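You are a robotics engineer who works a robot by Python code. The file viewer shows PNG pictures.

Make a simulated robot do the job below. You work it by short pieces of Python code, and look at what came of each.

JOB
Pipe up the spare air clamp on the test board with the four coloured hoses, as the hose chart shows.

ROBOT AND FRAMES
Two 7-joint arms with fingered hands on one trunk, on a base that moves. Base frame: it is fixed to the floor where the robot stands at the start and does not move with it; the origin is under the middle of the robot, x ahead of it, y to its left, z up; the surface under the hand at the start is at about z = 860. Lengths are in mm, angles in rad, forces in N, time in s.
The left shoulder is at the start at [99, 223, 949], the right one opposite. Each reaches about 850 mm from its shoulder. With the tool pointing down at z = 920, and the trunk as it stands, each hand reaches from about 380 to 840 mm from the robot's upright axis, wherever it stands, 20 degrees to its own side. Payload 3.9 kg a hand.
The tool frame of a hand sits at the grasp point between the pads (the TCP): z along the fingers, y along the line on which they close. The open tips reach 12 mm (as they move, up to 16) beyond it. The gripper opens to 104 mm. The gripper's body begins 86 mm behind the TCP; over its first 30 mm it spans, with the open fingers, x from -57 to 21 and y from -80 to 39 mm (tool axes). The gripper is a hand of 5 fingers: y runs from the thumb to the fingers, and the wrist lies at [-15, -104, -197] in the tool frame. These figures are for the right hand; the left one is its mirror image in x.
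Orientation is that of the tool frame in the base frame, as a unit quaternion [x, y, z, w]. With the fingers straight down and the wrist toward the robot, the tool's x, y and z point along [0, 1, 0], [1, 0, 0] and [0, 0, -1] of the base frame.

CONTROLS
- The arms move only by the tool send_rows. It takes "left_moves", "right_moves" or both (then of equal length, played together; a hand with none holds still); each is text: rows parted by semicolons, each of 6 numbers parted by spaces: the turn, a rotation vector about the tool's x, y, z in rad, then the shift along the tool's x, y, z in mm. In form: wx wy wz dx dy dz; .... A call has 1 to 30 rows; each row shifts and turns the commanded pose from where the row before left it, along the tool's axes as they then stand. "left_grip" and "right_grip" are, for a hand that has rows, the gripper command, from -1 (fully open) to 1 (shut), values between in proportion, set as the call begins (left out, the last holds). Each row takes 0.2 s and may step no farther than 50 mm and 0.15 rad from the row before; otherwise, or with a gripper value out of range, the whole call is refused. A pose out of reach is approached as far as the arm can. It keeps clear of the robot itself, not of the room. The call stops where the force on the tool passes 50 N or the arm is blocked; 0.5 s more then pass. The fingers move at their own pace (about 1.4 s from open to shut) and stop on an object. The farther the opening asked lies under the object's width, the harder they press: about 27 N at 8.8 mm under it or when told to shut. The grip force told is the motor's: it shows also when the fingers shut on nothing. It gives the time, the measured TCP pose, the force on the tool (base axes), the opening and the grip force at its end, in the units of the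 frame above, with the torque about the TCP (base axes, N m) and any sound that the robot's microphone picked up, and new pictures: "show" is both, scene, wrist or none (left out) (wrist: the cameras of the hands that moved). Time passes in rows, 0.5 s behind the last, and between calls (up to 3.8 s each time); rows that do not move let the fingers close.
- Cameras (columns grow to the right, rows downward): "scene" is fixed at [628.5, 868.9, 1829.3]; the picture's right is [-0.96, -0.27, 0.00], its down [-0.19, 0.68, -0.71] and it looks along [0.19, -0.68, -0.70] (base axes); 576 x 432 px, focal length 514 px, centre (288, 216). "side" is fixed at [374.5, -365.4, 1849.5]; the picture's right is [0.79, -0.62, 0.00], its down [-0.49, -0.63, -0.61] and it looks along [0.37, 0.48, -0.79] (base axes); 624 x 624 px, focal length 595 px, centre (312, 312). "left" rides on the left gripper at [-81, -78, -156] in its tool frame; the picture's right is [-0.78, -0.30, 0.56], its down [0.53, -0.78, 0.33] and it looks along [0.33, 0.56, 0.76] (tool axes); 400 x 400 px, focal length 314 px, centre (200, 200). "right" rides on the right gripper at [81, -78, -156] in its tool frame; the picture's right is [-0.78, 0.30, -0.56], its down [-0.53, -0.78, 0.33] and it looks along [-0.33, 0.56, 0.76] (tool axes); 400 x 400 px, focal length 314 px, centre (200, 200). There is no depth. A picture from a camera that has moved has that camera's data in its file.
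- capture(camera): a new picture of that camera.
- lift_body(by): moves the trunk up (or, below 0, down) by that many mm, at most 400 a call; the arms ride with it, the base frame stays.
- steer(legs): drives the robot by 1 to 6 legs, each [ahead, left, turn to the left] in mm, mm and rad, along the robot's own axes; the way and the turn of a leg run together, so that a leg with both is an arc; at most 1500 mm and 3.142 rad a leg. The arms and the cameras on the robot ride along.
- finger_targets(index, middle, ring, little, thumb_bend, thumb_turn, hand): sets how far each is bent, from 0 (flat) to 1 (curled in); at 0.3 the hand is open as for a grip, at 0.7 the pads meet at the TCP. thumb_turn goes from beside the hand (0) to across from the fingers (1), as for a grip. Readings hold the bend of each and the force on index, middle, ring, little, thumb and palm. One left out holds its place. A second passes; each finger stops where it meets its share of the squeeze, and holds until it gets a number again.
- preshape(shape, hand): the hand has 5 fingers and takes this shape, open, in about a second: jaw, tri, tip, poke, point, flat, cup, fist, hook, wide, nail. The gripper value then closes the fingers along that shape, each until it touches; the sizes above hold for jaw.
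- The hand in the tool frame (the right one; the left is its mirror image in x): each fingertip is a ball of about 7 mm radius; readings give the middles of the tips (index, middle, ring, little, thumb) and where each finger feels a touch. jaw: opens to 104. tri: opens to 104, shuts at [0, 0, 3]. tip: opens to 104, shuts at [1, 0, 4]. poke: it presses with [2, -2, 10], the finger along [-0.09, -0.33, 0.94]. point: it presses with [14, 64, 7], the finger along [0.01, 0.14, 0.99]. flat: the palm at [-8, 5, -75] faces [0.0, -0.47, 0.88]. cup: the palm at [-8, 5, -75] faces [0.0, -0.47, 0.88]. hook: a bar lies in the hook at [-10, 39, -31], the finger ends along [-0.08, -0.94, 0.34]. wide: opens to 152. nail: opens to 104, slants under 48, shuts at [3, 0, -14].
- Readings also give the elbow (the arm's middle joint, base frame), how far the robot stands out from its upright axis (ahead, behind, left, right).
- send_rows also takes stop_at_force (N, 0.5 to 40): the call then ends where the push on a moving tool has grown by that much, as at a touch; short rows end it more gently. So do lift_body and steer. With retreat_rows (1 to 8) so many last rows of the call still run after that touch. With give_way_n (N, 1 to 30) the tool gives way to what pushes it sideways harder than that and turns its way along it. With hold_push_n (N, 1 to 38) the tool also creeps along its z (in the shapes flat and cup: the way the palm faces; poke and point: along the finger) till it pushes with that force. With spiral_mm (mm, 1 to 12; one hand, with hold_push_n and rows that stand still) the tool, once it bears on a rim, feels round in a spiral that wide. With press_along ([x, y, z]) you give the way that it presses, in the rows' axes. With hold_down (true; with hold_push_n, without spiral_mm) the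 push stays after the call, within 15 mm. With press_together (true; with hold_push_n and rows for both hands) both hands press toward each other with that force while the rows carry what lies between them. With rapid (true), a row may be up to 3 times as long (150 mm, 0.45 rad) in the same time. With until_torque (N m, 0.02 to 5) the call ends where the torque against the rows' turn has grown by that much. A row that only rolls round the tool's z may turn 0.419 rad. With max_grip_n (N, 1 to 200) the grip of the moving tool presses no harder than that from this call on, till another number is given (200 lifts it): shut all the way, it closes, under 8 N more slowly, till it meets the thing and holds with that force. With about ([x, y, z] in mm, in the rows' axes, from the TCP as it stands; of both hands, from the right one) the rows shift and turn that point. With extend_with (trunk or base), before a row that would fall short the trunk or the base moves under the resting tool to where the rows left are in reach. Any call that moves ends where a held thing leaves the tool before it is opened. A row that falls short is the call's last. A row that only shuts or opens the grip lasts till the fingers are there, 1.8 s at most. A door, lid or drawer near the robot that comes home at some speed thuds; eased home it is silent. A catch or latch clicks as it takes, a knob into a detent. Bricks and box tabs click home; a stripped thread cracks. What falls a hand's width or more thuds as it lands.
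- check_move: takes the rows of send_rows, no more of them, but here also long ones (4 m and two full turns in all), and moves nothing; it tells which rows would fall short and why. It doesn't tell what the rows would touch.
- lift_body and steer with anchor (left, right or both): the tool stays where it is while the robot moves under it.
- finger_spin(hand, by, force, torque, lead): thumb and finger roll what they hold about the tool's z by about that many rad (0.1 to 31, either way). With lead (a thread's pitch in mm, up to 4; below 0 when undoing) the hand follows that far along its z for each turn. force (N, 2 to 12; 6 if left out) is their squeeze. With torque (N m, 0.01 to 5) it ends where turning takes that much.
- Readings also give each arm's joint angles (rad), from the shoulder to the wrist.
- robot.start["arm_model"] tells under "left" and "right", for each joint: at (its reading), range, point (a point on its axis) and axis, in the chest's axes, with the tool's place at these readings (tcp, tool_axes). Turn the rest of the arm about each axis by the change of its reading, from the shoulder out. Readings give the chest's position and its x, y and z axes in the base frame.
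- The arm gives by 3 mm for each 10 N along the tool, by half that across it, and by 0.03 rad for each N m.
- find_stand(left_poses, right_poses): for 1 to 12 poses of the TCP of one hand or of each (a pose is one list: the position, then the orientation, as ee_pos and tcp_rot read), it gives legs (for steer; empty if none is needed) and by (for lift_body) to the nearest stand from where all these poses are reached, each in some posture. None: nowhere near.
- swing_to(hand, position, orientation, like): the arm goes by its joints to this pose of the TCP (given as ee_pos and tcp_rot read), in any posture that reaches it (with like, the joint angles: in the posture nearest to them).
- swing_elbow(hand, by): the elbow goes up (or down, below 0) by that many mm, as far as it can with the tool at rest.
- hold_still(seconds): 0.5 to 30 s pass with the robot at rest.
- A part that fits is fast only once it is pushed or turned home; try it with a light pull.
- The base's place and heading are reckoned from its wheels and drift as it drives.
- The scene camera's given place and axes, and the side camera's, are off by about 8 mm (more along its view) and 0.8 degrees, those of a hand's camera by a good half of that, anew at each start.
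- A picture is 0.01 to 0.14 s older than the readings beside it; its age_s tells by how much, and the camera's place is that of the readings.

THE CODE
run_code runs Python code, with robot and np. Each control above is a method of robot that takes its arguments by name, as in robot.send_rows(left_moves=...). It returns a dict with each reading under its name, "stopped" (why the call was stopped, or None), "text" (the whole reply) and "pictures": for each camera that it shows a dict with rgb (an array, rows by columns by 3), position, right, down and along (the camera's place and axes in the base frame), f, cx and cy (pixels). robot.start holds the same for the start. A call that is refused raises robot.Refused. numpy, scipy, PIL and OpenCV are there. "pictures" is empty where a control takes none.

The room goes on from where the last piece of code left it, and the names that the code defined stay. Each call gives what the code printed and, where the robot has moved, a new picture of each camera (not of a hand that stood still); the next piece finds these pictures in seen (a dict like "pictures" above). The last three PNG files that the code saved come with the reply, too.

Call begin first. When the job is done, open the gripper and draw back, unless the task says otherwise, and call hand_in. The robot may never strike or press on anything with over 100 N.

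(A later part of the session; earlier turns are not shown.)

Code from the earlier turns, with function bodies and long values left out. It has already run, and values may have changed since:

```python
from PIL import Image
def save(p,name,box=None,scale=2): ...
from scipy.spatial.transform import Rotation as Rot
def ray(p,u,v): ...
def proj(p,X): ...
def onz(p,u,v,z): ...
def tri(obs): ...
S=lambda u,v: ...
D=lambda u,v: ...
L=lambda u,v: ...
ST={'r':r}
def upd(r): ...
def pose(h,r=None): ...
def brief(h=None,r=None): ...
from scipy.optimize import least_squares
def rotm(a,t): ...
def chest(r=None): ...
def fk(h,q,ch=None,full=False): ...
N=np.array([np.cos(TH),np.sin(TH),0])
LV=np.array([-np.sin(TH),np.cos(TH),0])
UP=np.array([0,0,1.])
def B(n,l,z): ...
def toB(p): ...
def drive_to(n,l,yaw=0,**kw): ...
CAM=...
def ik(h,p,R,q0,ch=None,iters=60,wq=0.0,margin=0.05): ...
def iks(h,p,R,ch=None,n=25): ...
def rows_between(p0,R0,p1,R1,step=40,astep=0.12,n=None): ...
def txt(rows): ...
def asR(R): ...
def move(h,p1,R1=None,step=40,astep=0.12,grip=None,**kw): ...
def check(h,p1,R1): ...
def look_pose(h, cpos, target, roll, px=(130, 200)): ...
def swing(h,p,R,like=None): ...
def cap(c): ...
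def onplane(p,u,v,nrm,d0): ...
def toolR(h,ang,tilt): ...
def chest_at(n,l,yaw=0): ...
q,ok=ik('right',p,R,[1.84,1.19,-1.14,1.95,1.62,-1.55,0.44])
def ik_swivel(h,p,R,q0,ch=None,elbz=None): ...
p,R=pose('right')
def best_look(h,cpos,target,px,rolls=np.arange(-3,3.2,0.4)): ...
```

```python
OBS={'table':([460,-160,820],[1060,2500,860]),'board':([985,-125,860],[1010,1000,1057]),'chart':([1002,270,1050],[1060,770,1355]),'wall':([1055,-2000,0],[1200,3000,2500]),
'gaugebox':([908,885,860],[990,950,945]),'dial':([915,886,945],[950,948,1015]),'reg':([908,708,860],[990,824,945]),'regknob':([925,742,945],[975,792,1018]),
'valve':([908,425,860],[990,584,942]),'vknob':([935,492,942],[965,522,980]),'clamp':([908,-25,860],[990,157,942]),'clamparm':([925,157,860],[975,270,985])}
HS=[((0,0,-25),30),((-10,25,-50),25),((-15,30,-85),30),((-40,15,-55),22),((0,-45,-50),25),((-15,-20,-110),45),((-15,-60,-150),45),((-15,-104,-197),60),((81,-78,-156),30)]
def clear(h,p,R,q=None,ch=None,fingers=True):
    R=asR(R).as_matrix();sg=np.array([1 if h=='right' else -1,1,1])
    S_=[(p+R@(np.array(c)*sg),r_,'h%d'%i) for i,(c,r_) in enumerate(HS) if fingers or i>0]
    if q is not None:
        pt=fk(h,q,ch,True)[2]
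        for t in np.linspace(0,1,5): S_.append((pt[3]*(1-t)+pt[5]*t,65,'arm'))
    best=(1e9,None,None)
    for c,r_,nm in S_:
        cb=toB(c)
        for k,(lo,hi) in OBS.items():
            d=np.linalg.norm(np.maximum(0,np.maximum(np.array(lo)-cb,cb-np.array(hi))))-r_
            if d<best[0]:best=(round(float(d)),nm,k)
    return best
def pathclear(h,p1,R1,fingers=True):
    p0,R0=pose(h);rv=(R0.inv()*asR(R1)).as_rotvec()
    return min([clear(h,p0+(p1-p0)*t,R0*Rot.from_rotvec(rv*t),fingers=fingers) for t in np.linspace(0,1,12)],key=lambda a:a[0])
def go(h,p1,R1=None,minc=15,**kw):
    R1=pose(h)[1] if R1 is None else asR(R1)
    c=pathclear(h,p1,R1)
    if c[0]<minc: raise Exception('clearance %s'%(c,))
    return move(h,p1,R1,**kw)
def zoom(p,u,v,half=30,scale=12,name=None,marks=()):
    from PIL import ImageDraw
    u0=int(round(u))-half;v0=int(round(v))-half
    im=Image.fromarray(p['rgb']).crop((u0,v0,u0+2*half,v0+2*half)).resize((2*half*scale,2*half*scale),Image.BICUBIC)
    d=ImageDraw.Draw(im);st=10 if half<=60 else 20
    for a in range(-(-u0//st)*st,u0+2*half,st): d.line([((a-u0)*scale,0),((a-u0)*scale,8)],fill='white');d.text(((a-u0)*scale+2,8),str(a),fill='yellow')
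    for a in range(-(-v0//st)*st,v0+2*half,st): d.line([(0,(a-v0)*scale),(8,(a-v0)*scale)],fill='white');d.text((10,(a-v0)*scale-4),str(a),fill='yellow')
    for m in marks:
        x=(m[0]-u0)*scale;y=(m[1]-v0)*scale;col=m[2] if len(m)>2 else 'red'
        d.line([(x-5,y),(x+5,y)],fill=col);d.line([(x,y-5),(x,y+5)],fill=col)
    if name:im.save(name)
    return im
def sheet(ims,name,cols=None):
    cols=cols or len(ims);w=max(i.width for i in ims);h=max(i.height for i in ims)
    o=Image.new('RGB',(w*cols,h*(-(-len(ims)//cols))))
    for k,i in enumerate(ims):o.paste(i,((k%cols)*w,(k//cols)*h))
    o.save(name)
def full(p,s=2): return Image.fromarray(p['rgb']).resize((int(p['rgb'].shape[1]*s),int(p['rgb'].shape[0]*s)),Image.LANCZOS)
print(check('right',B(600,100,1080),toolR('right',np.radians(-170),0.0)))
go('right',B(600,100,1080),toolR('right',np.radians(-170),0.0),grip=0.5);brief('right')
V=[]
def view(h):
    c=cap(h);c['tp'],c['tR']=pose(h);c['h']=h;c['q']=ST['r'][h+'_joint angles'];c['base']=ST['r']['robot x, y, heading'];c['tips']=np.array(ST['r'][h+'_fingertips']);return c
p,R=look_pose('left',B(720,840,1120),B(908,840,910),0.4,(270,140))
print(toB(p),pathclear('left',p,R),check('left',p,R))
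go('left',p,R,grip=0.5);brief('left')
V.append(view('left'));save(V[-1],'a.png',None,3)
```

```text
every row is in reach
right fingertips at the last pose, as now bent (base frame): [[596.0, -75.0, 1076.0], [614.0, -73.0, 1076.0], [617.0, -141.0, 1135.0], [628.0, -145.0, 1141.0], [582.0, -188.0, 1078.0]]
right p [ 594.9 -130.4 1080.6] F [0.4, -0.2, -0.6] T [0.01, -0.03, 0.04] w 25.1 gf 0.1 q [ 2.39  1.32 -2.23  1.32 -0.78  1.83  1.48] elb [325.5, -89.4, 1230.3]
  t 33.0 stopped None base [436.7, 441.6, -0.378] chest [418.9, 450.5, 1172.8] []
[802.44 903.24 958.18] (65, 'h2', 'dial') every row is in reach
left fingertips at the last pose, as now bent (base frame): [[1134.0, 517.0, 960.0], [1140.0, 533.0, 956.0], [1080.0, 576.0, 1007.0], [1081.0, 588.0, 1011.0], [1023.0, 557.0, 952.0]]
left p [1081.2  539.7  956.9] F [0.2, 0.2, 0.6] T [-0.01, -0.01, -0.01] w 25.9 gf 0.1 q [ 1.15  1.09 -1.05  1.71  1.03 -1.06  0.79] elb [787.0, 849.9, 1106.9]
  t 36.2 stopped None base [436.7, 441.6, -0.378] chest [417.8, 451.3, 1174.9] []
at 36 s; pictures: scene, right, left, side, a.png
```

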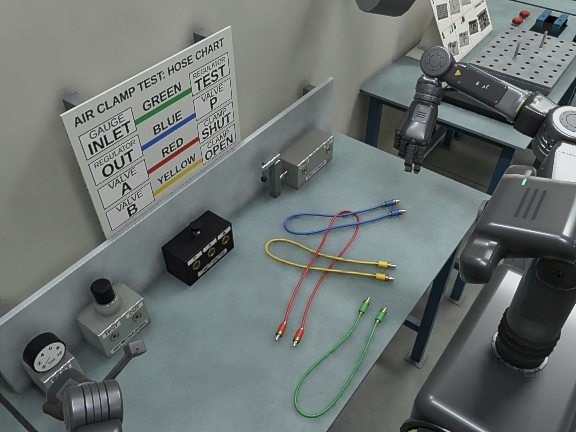

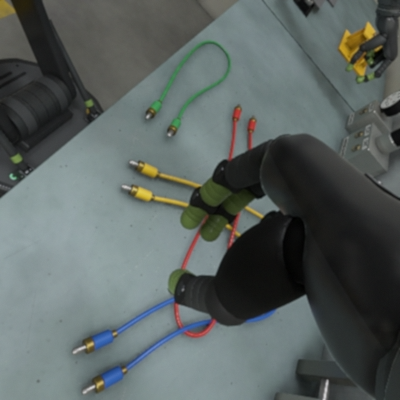

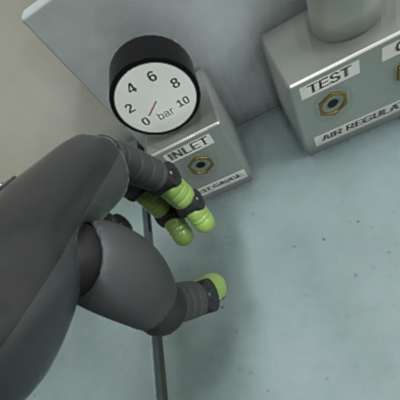

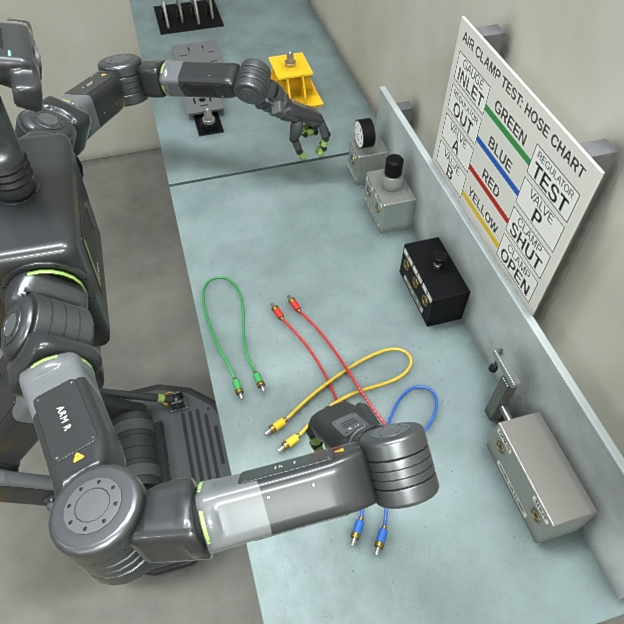

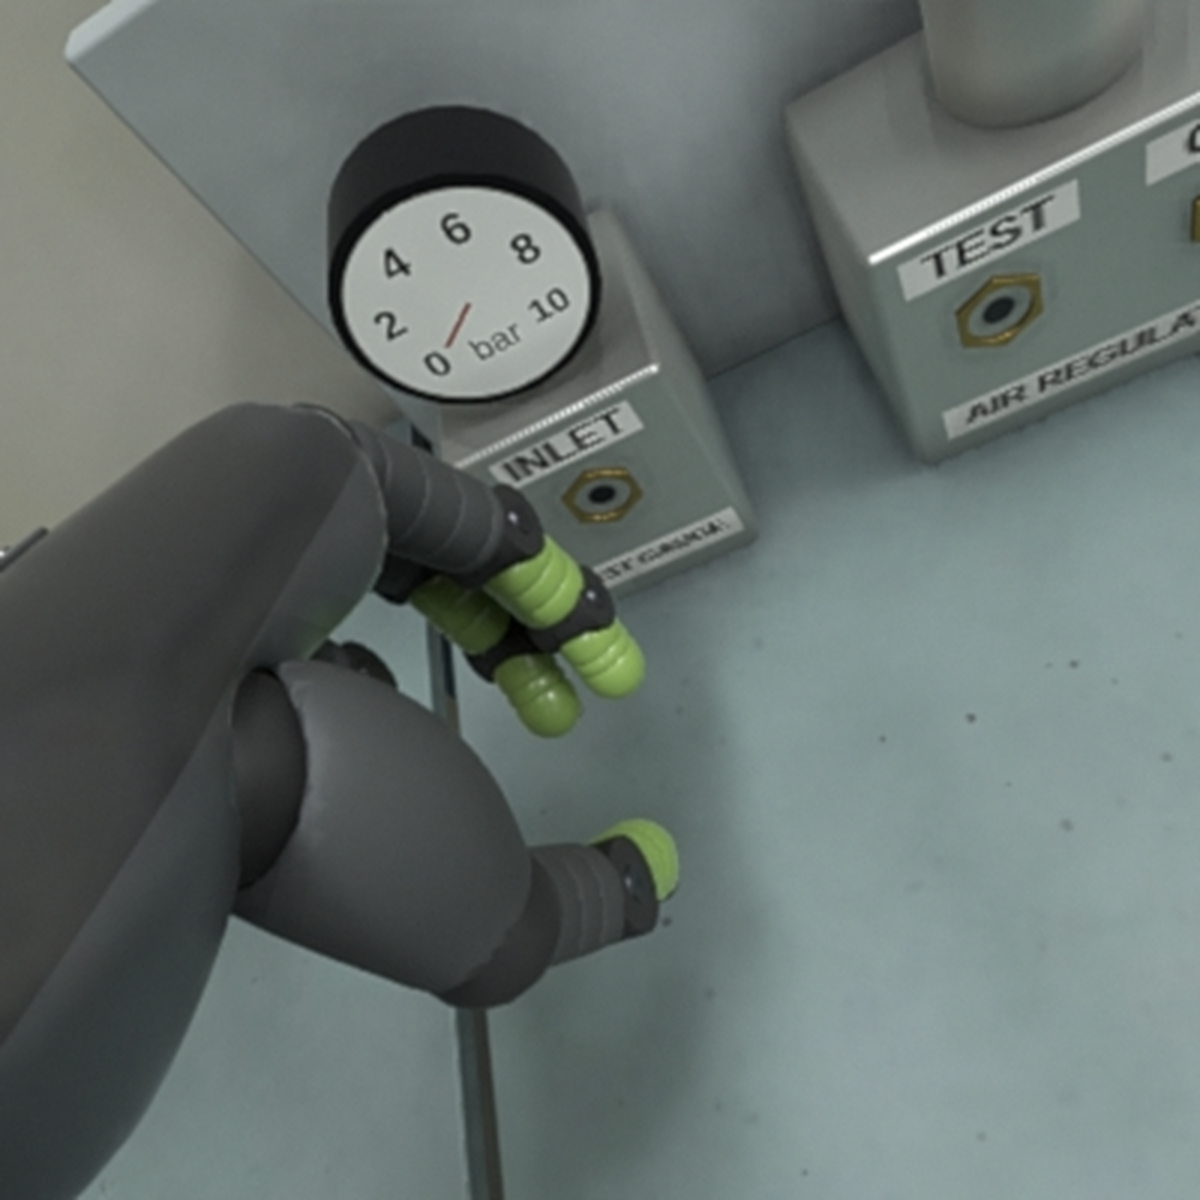

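```python
plan=[((720,760,1100),(908,780,910),-0.3,(280,140)),((700,860,1090),(908,800,910),0.8,(290,130)),((700,800,1120),(908,790,910),1.5,(280,130)),
((690,760,1110),(908,780,910),2.3,(290,130)),((690,700,1130),(908,780,910),1.0,(290,130)),((790,780,1170),(908,780,910),0.2,(280,120)),((660,640,1100),(908,700,910),0.0,(260,110))]
for cp,tg,roll,px in plan:
    p,R=look_pose('left',B(*cp),B(*tg),roll,px)
    c=pathclear('left',p,R);t=check('left',p,R).split('\n')[0]
    print(toB(p),c,t)
    if c[0]<25 or 'every row' not in t: continue
    go('left',p,R);V.append(view('left'))
sheet([full(v,1.2) for v in V],'a.png',4)
```

```text
[785.14 790.9  921.72] (52, 'h0', 'table') every row is in reach
off by [-2.3   1.55  2.08] 0.004271145737035105
[842.36 909.43 970.54] (36, 'h1', 'dial') every row is in reach
off by [ 3.24 -0.94 -0.54] 0.007125401228986041
[ 853.5   867.9  1026.15] (33, 'h1', 'dial') every row is in reach
[ 871.59  796.06 1057.99] (53, 'h0', 'dial') every row is in reach
[ 779.07  826.25 1015.51] (56, 'h0', 'regknob') every row is in reach
[799.73 840.13 987.6 ] (55, 'h2', 'dial') every row is in reach
[735.96 693.82 931.73] (54, 'h2', 'dial') every row is in reach
off by [-1.35 -2.87  2.17] 0.005763088075520102
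at 52 s; pictures: scene, left, side, a.png
```

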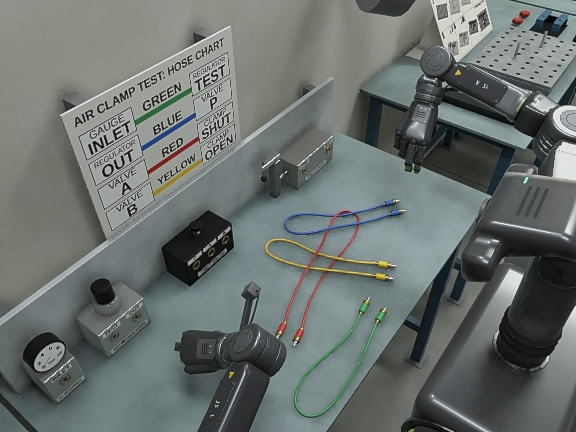

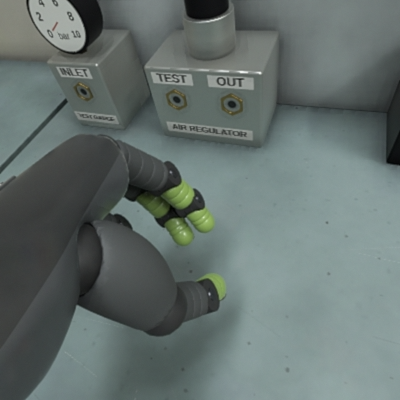

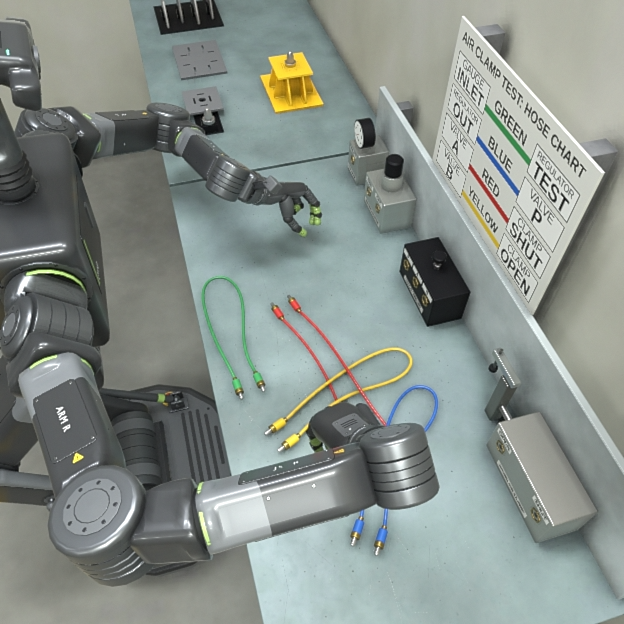

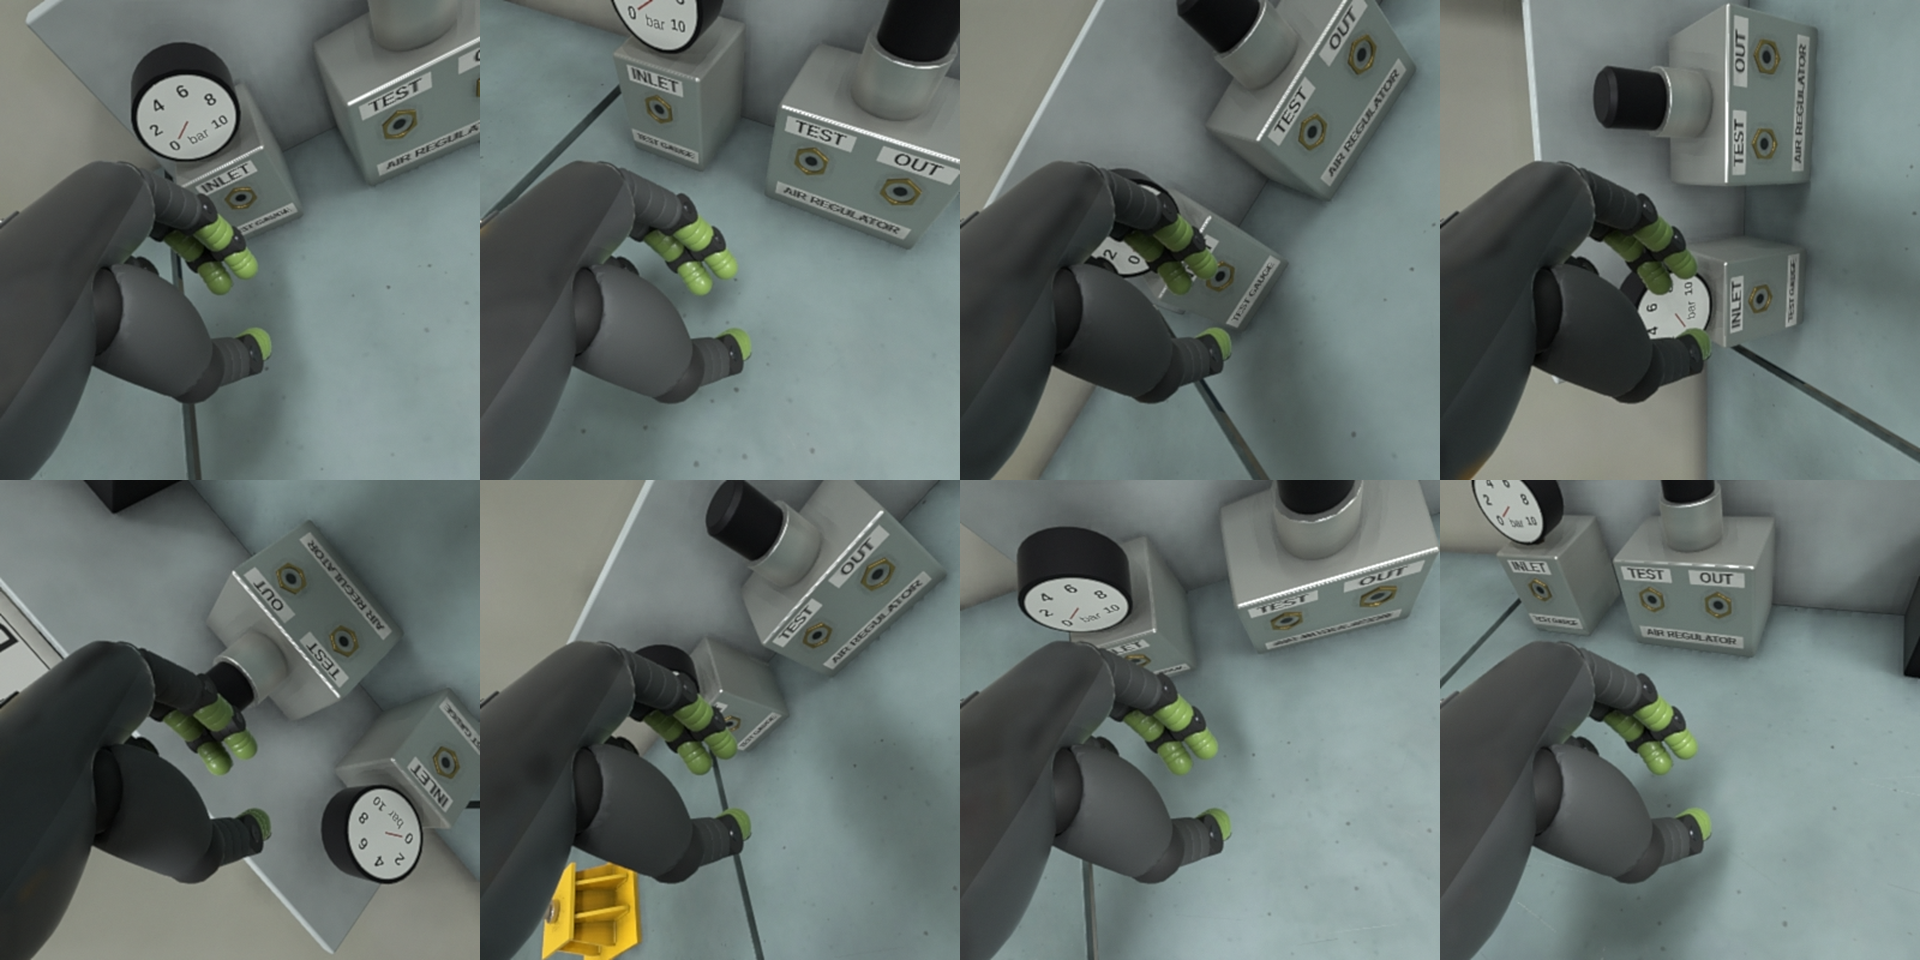

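```python
import cv2
from scipy import ndimage as ndi
PORT={'INLET':B(908,917,909),'TEST':B(908,796,909),'OUT':B(908,736,909),'P':B(908,555,909),'A':B(908,505,909),'B':B(908,455,909),'OPEN':B(908,126,909),'SHUT':B(908,6,909)}
def projs(p,X):
    d=X-p['position'];z=d@p['along']
    return np.stack([p['cx']+p['f']*(d@p['right'])/z,p['cy']+p['f']*(d@p['down'])/z],-1)
def rect(p,X0,e1,e2,half=30,res=0.25):
    g=np.arange(-half,half+1e-6,res);a,b=np.meshgrid(g,g)
    uv=projs(p,X0+a[...,None]*e1+b[...,None]*e2)-0.5
    return cv2.remap(p['rgb'],uv[...,0].astype(np.float32),uv[...,1].astype(np.float32),cv2.INTER_CUBIC),g
def detport(p,X0,srch=14):
    uv=proj(p,X0)
    if (uv<8).any() or (uv>392).any() or (X0-p['position'])@p['along']<0: return None
    im,g=rect(p,X0,-LV,-UP,half=srch+10)
    gr=im.astype(np.float32).mean(2)
    k=np.arange(-7,7.01,0.25);rr=np.hypot(*np.meshgrid(k,k))
    t=ndi.gaussian_filter((rr>4).astype(np.float32),3);mask=(rr<6.5).astype(np.float32)
    m=cv2.matchTemplate(gr,t,cv2.TM_CCOEFF_NORMED,mask=mask);m=np.nan_to_num(m,nan=0,posinf=0,neginf=0)
    off=len(k)//2;gg=g[off:off+m.shape[0]]
    m[np.hypot(*np.meshgrid(gg,gg))>srch]=-1
    i,j=np.unravel_index(m.argmax(),m.shape)
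    X=X0-gg[j]*LV-gg[i]*UP
    return proj(p,X),float(m.max())
ims=[];OB=[]
for i,v in enumerate(V):
    print(i,v['tR'].inv().apply(v['position']-v['tp']))
    for k in ('INLET','TEST','OUT'):
        d=detport(v,PORT[k])
        if d:
            print('  ',k,d,proj(v,PORT[k]));ims.append(zoom(v,*d[0],half=20,scale=6,marks=[tuple(d[0])]));OB.append((i,k,d[0],d[1]))
sheet(ims,'a.png',6)
```

```text
0 [ -80.04  -77.84 -156.36]
   INLET (array([193.68, 172.19]), 0.6032680869102478) [191.62 176.78]
   TEST (array([332.85, 103.57]), 0.9823243618011475) [320.66 117.1 ]
1 [ -82.32  -77.05 -155.05]
   INLET (array([140.93,  92.21]), 0.6118947267532349) [137.25  94.51]
   TEST (array([275.85, 134.21]), 0.9823873043060303) [260.92 136.91]
   OUT (array([350.35, 159.81]), 0.9814544916152954) [332.61 161.49]
2 [ -81.6   -78.35 -156.66]
   INLET (array([215.58, 241.36]), 0.5585663318634033) [215.33 248.22]
   TEST (array([293.45, 111.72]), 0.7953438758850098) [291.59 128.77]
   OUT (array([334.69,  46.33]), 0.951733410358429) [332.18  65.19]
3 [ -81.    -79.52 -155.65]
   INLET (array([270.67, 256.87]), 0.6212794184684753) [273.32 263.2 ]
   TEST (array([275.38, 130.15]), 0.5755879282951355) [277.03 136.12]
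   OUT (array([273.12,  49.85]), 0.6251431703567505) [279.1   65.54]
4 [ -81.45  -76.66 -156.38]
   INLET (array([380.48, 238.13]), 0.5971914529800415) [388.37 245.44]
   TEST (array([296.98, 138.45]), 0.5361536145210266) [302.7  144.19]
   OUT (array([253.71,  84.91]), 0.51995849609375) [258.91  92.44]
5 [ -81.21  -77.3  -155.5 ]
   INLET (array([200.14, 208.29]), 0.49562549591064453) [206.37 213.08]
   TEST (array([278.55, 138.19]), 0.6233479976654053) [277.64 142.64]
   OUT (array([330.65,  80.31]), 0.7520328164100647) [326.05  94.8 ]
6 [ -81.08  -78.31 -156.35]
   INLET (array([135.77, 154.04]), 0.406829833984375) [138.42 159.05]
   TEST (array([263.89, 123.17]), 0.72384113073349) [261.05 126.94]
   OUT (array([338.09, 104.09]), 0.6471534967422485) [333.95 107.85]
7 [ -79.47  -76.13 -156.03]
   INLET (array([83.11, 92.64]), 0.6501585245132446) [77.27 96.94]
   TEST (array([176.78,  99.66]), 0.9907681941986084) [168.48 104.93]
   OUT (array([232.07, 104.34]), 0.9848908185958862) [222.06 109.61]
at 52 s; pictures: a.png
```

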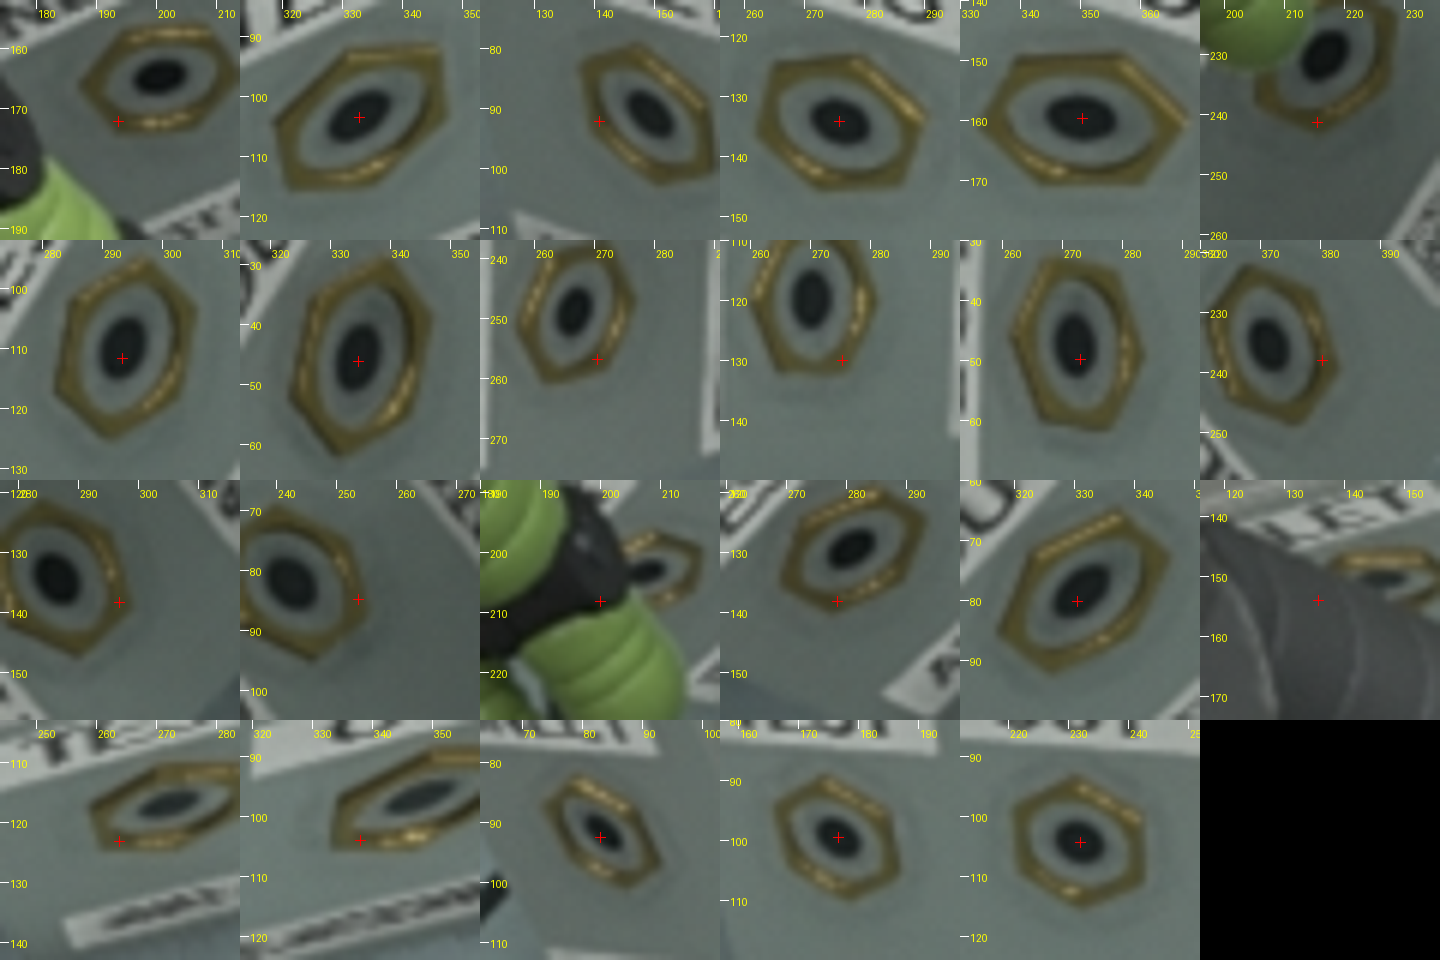

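```python
for i in range(3):
    rr=robot.capture(camera='left');c=rr['pictures']['left'];print(c['position'],c['along']*1000,rr.get('left_ee_pos'),rr.get('left_tcp_rot'))
print(rr['text'][:300])
for i in range(3):
    rr=upd(robot.hold_still(seconds=0.5));c=cap('left');print(rr['left_ee_pos'],rr['left_tcp_rot'],c['position'],c['along']*1000,fk('left',rr['left_joint angles'])[0])
ims=[];OB=[]
for i,v in enumerate(V):
    for k in ('INLET','TEST','OUT'):
        d=detport(v,PORT[k],srch=28)
        if d and d[1]>0.93:
            ims.append(zoom(v,*d[0],half=20,scale=5,marks=[tuple(d[0])]));OB.append((i,k,d[0],d[1]))
sheet(ims,'a.png',7)
def camof(v,x,dp=np.zeros(6)):
    Rc=np.array([v['right'],v['down'],v['along']]).T
    Rc2=Rot.from_rotvec(dp[3:]).as_matrix()@Rc@Rot.from_rotvec(x[3:6]).as_matrix()
    o=dict(v);o['position']=v['position']+Rc@x[:3]+dp[:3];o['right'],o['down'],o['along']=Rc2.T
    return o
def calib(V,OB,X0,x0=np.zeros(6),sp=0.8,sa=0.002,prior=(4,0.008),spx=0.3):
    keys=sorted({o[1] for o in OB});nv=len(V)
    def f(x):
        X=x[6:6+3*len(keys)].reshape(-1,3);dp=x[6+3*len(keys):].reshape(-1,6)
        cs=[camof(v,x,dp[i]) for i,v in enumerate(V)]
        res=[(proj(cs[i],X[keys.index(k)])-uv)/spx for i,k,uv,*_ in OB]
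        return np.r_[np.concatenate(res),(dp[:,:3]/sp).ravel(),(dp[:,3:]/sa).ravel(),(x[:3]-x0[:3])/prior[0],(x[3:6]-x0[3:6])/prior[1]]
    s=least_squares(f,np.r_[x0,np.concatenate([X0[k] for k in keys]),np.zeros(6*nv)],x_scale='jac')
    sd=np.sqrt(np.diag(np.linalg.inv(s.jac.T@s.jac)))
    print('cost',2*s.cost,'dof',2*len(OB)-3*len(keys),'cam',s.x[:3],np.degrees(s.x[3:6]),'sd',sd[:3],np.degrees(sd[3:6]),'px rms',np.sqrt(np.mean(s.fun[:2*len(OB)]**2))*spx)
    X={k:s.x[6+3*i:9+3*i] for i,k in enumerate(keys)}
    for i,k in enumerate(keys):print(k,toB(X[k]),sd[6+3*i:9+3*i])
    return s.x[:6],X,s.x[6+3*len(keys):].reshape(-1,6)
xl,XP,dp=calib(V,OB,PORT);print(dp*[1,1,1,1000,1000,1000])
```

```text
[ 849.2  348.3 1101.3] [ 624.6   96.7 -774.9] None None
[ 849.2  348.3 1101.3] [ 624.6   96.7 -774.9] None None
[ 849.2  348.3 1101.3] [ 624.6   96.7 -774.9] None None
taken
[938.8, 368.6, 933.8] [0.601, 0.761, -0.113, 0.219] [ 849.3  348.4 1101.2] [ 624.1   96.9 -775.3] [938.1  369.31 936.45]
[938.8, 368.7, 933.6] [0.601, 0.761, -0.113, 0.219] [ 849.3  348.5 1101.1] [ 624.    97.  -775.3] [938.1  369.31 936.45]
[938.8, 368.8, 933.7] [0.601, 0.761, -0.113, 0.219] [ 849.4  348.5 1101.1] [ 624.    97.1 -775.3] [938.2  369.31 936.45]
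cost 5.202981154502665 dof 33 cam [1.76 1.76 0.41] [ 0.06  0.08 -0.05] sd [1.4  1.65 2.61] [0.3  0.25 0.34] px rms 0.050106087813272644
INLET [909.52 902.79 914.11] [1.64 1.13 1.7 ]
OUT [909.22 723.17 913.78] [1.22 0.76 1.31]
TEST [909.33 783.09 913.88] [1.16 0.67 1.31]
[[ 0.11 -0.03  0.47 -0.42 -0.59  0.25]
 [-0.27  0.54 -0.16  0.49  0.57  0.84]
 [ 0.06  0.04  0.1  -0.   -0.18  0.07]
 [ 0.41 -0.3  -0.3   0.16 -0.31 -0.68]
 [ 0.19  0.42 -0.01  0.21 -0.1   0.86]
 [-0.06 -0.39 -0.02 -0.5   0.11 -0.58]
 [-0.39 -0.16 -0.09 -0.16  0.65 -0.42]
 [-0.07 -0.13  0.02 -0.12  0.03 -0.11]]
at 53 s; pictures: scene, side, a.png
```

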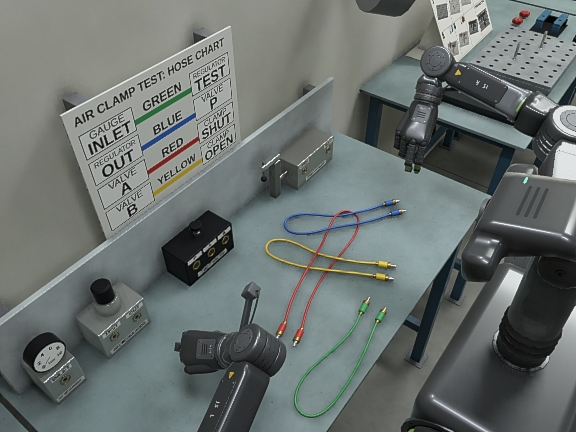

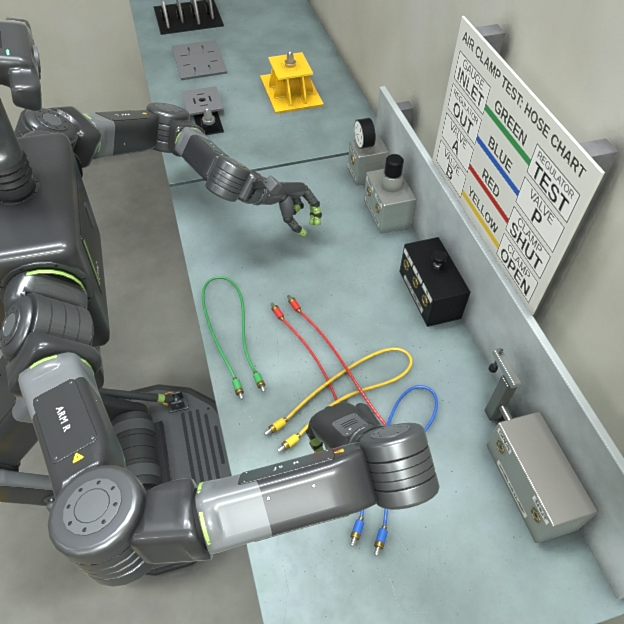

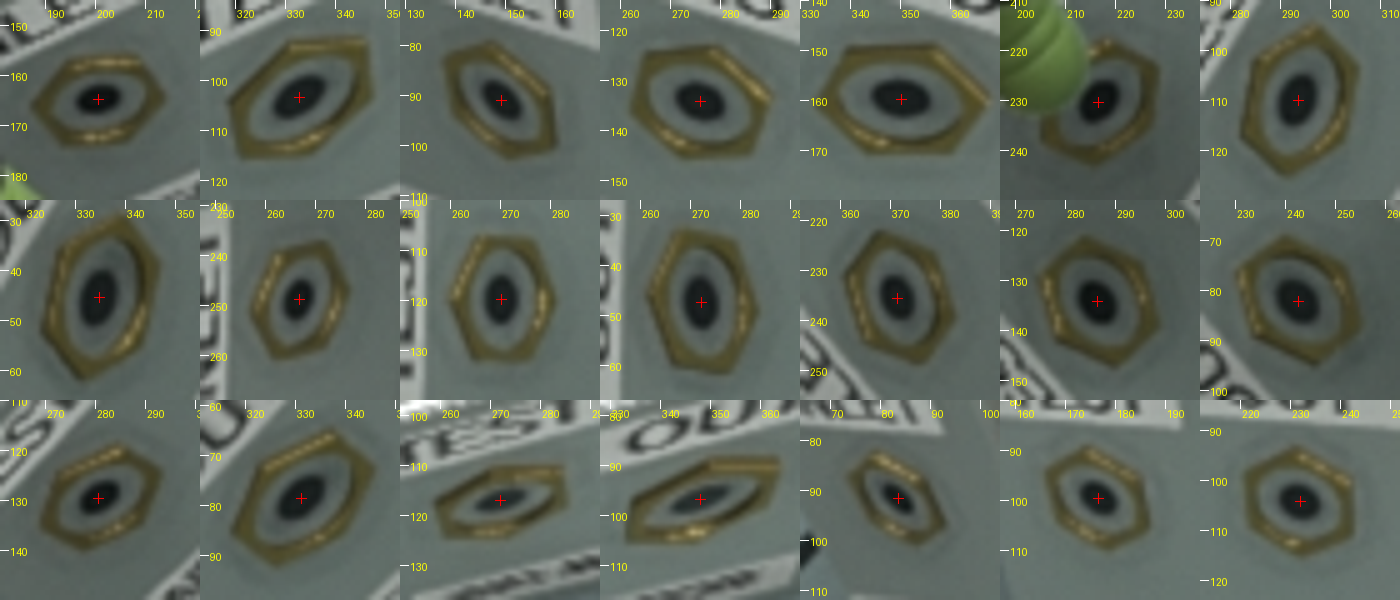

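```python
v=view('left');print(v['tR'].inv().apply(v['position']-v['tp']), v['tp']-V[-1]['tp'])
xl,XP,dp=calib(V,OB,PORT,sp=0.45,sa=0.0008,spx=0.1)
CAL={'left':xl,'right':np.zeros(6)}
def cc(v): return camof(v,CAL[v['h']])
def tcp_from_cam(v):
    Rc=np.array([v['right'],v['down'],v['along']]).T
    Rt=Rot.from_matrix(Rc@CAM[v['h']]['R'].T)
    return v['position']-Rt.apply(CAM[v['h']]['p']),Rt
tips=np.mean([w['tips'] for w in V],0);print(tips)
c=cc(v);marks=[]
for t in tips[[0,1,4]]:
    X=v['tp']+v['tR'].apply(t);uv=proj(c,X);rad=7*314/np.linalg.norm(X-c['position'])
    marks+= [(uv[0]+rad*np.cos(a),uv[1]+rad*np.sin(a)) for a in np.arange(0,6.28,0.785)]+[tuple(uv)+('blue',)]
zoom(v,200,255,half=50,scale=10,name='a.png',marks=marks)
```

```text
[ -79.68  -75.98 -155.9 ] [ 0.   0.4 -0.2]
cost 22.63724779495572 dof 33 cam [1.9  1.9  0.74] [ 0.09  0.08 -0.1 ] sd [0.75 0.94 1.64] [0.17 0.14 0.22] px rms 0.037167972182388105
INLET [909.44 902.65 914.01] [0.81 0.67 0.92]
OUT [909.33 723.2  913.68] [0.7  0.38 0.7 ]
TEST [909.39 783.08 913.78] [0.63 0.36 0.72]
[[ -9.5  19.6   4. ]
 [  8.   20.2   4.5]
 [ 25.4  -7.7 -55.4]
 [ 37.5  -7.4 -61.1]
 [ -0.3 -21.4   3.3]]
at 53 s; pictures: a.png
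```

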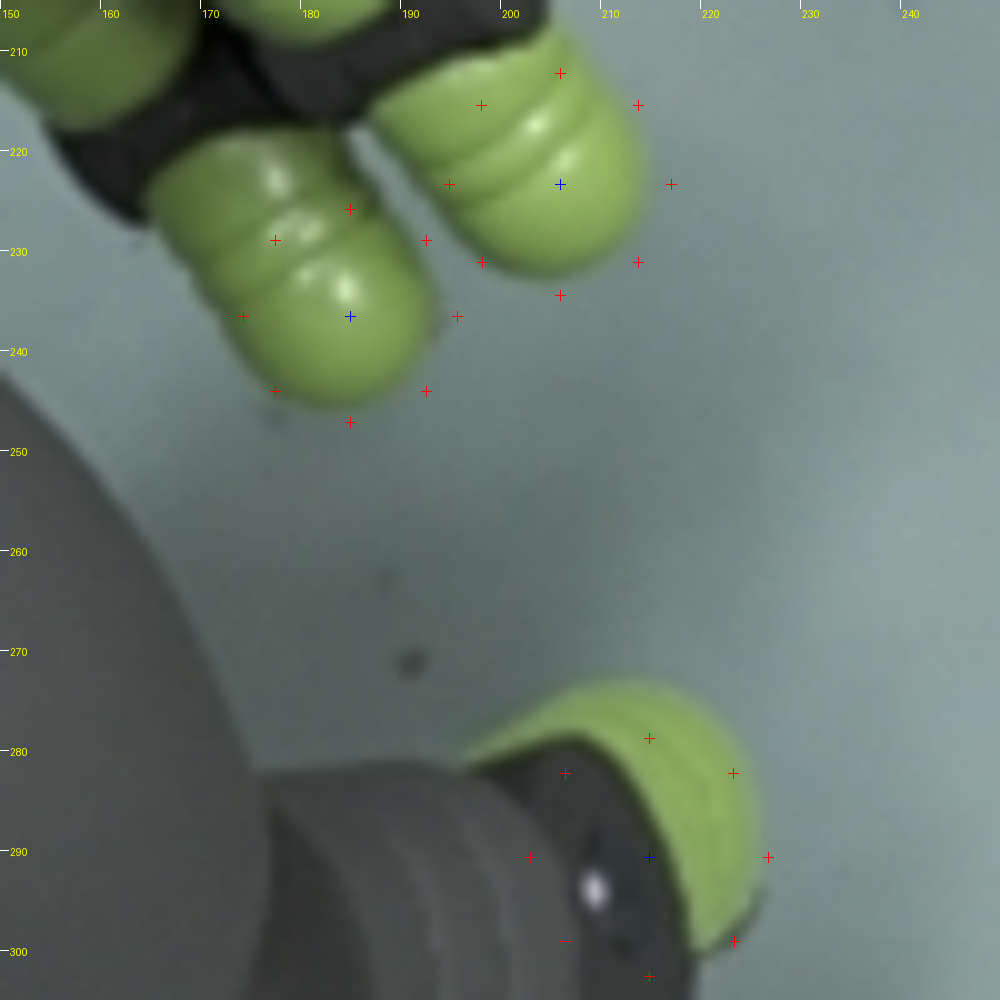

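```python
for k in XP: PORT[k]=XP[k]
TILT=0.15
p,R=pose('left')
go('left',B(720,720,1020),toolR('left',np.radians(-85),TILT))
drive_to(110,330);brief()
R=toolR('left',np.radians(-84),TILT)
print(check('left',B(548,380,940),R))
go('left',B(548,440,950),R);G=[view('left')]
go('left',B(500,440,930),R);G.append(view('left'))
go('left',B(590,420,930),R);G.append(view('left'));brief('left')
sheet([full(v,1.6) for v in G],'a.png')
```

```text
left p [ 722.9  227.9 1018.3] F [-1.0, 0.2, 0.2] T [0.01, 0.01, -0.03] w 25.9 gf 0.0 q [ 1.32  0.81 -1.08  2.08  0.94 -1.57  1.25] elb [625.5, 589.0, 1111.1]
right p [ 378.3 -302.9 1080.2] F [0.4, 0.3, 0.8] T [0.02, 0.02, 0.02] w 26.3 gf 0.1 q [ 2.39  1.32 -2.23  1.32 -0.78  1.83  1.48] elb [106.0, -258.0, 1231.3]
  t 57.4 stopped None base [220.9, 268.9, -0.387] chest [204.4, 277.8, 1174.2] []
every row is in reach
left fingertips at the last pose, as now bent (base frame): [[666.0, 134.0, 938.0], [671.0, 151.0, 935.0], [652.0, 182.0, 991.0], [654.0, 195.0, 995.0], [629.0, 154.0, 937.0]]
left p [704.7 171.8 928.9] F [0.2, -0.2, 0.3] T [0.0, 0.05, -0.02] w 25.9 gf 0.1 q [ 1.19  0.64 -1.24  2.02  0.68 -1.52  1.41] elb [629.8, 543.5, 1066.5]
  t 60.9 stopped None base [220.9, 269.0, -0.387] chest [203.9, 276.1, 1174.3] []
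at 61 s; pictures: scene, right, left, side, a.png
```

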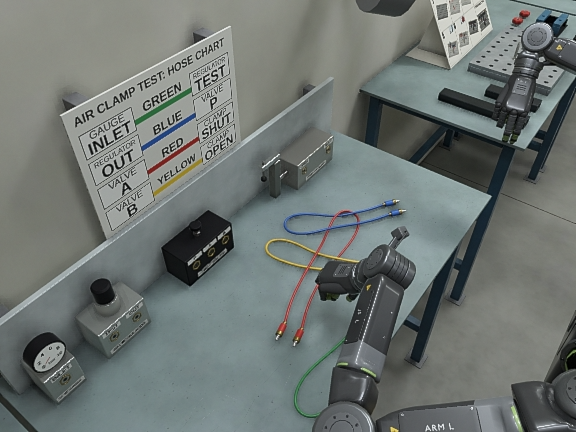

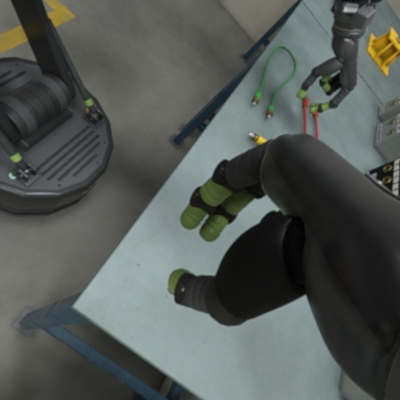

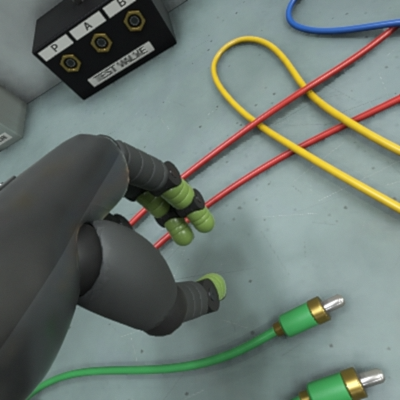

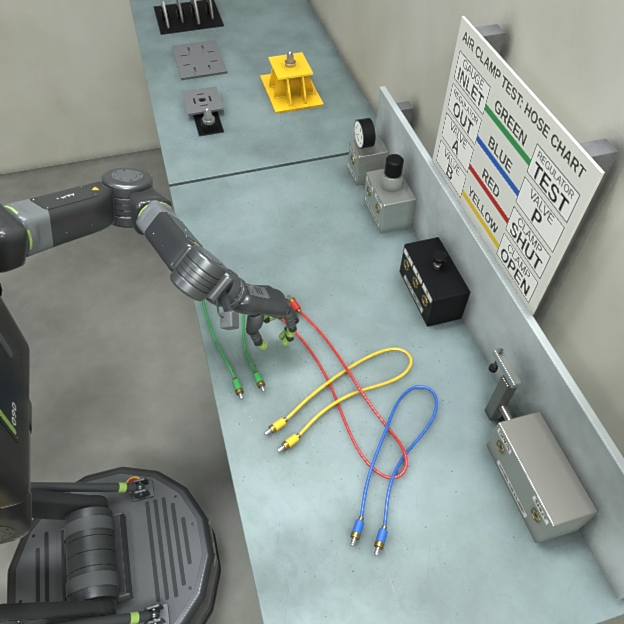

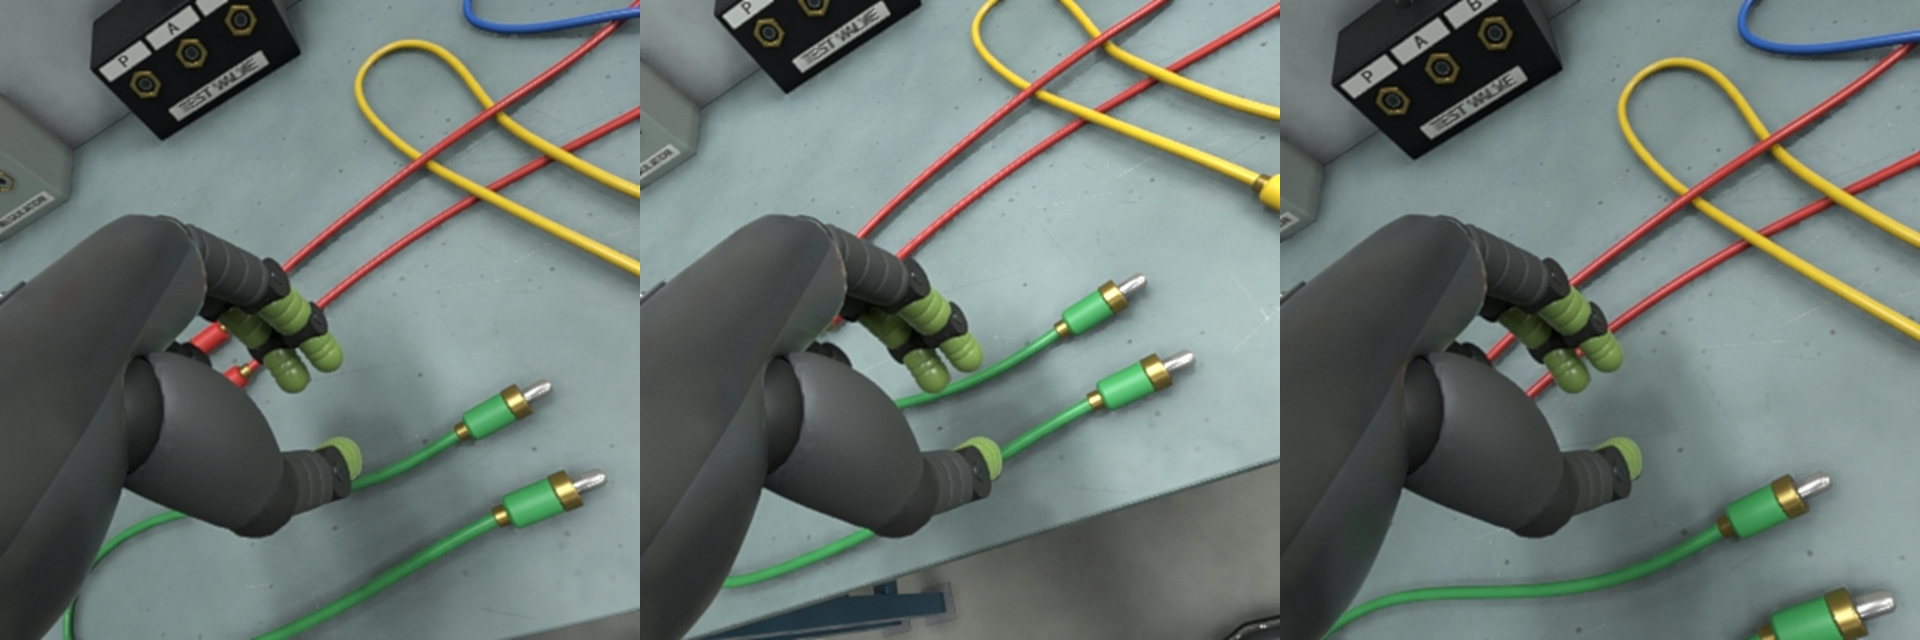

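```python
sheet([zoom(G[0],314,256,half=40,scale=8),zoom(G[1],288,191,half=40,scale=8),zoom(G[2],308,316,half=40,scale=8),zoom(G[0],345,312,half=40,scale=8),zoom(G[1],313,238,half=40,scale=8)],'a.png',3)
# table height from speckles: best plane for image agreement
def tabcorr(a,b,X0,half=45):
    out=[]
    for z in np.arange(856,872,1.0):
        i1,_=rect(cc(a),np.r_[X0[:2],z],-LV,-N,half,0.5);i2,_=rect(cc(b),np.r_[X0[:2],z],-LV,-N,half,0.5)
        f=lambda i:(lambda g:np.clip(ndi.gaussian_filter(g,1)-ndi.gaussian_filter(g,5),-8,8))(i.astype(float).mean(2))
        out.append((round(float(np.corrcoef(f(i1).ravel(),f(i2).ravel())[0,1]),2),z))
    return sorted(out)[-3:]
print(tabcorr(G[1],G[2],B(600,360,860),25),tabcorr(G[0],G[1],B(600,360,860),25),tabcorr(V[1],V[7],B(760,720,860),30))
```

```text
[(0.65, np.float64(861.0)), (0.71, np.float64(863.0)), (0.72, np.float64(862.0))] [(0.74, np.float64(864.0)), (0.78, np.float64(862.0)), (0.78, np.float64(863.0))] [(0.17, np.float64(870.0)), (0.18, np.float64(868.0)), (0.18, np.float64(869.0))]
at 61 s; pictures: a.png
```

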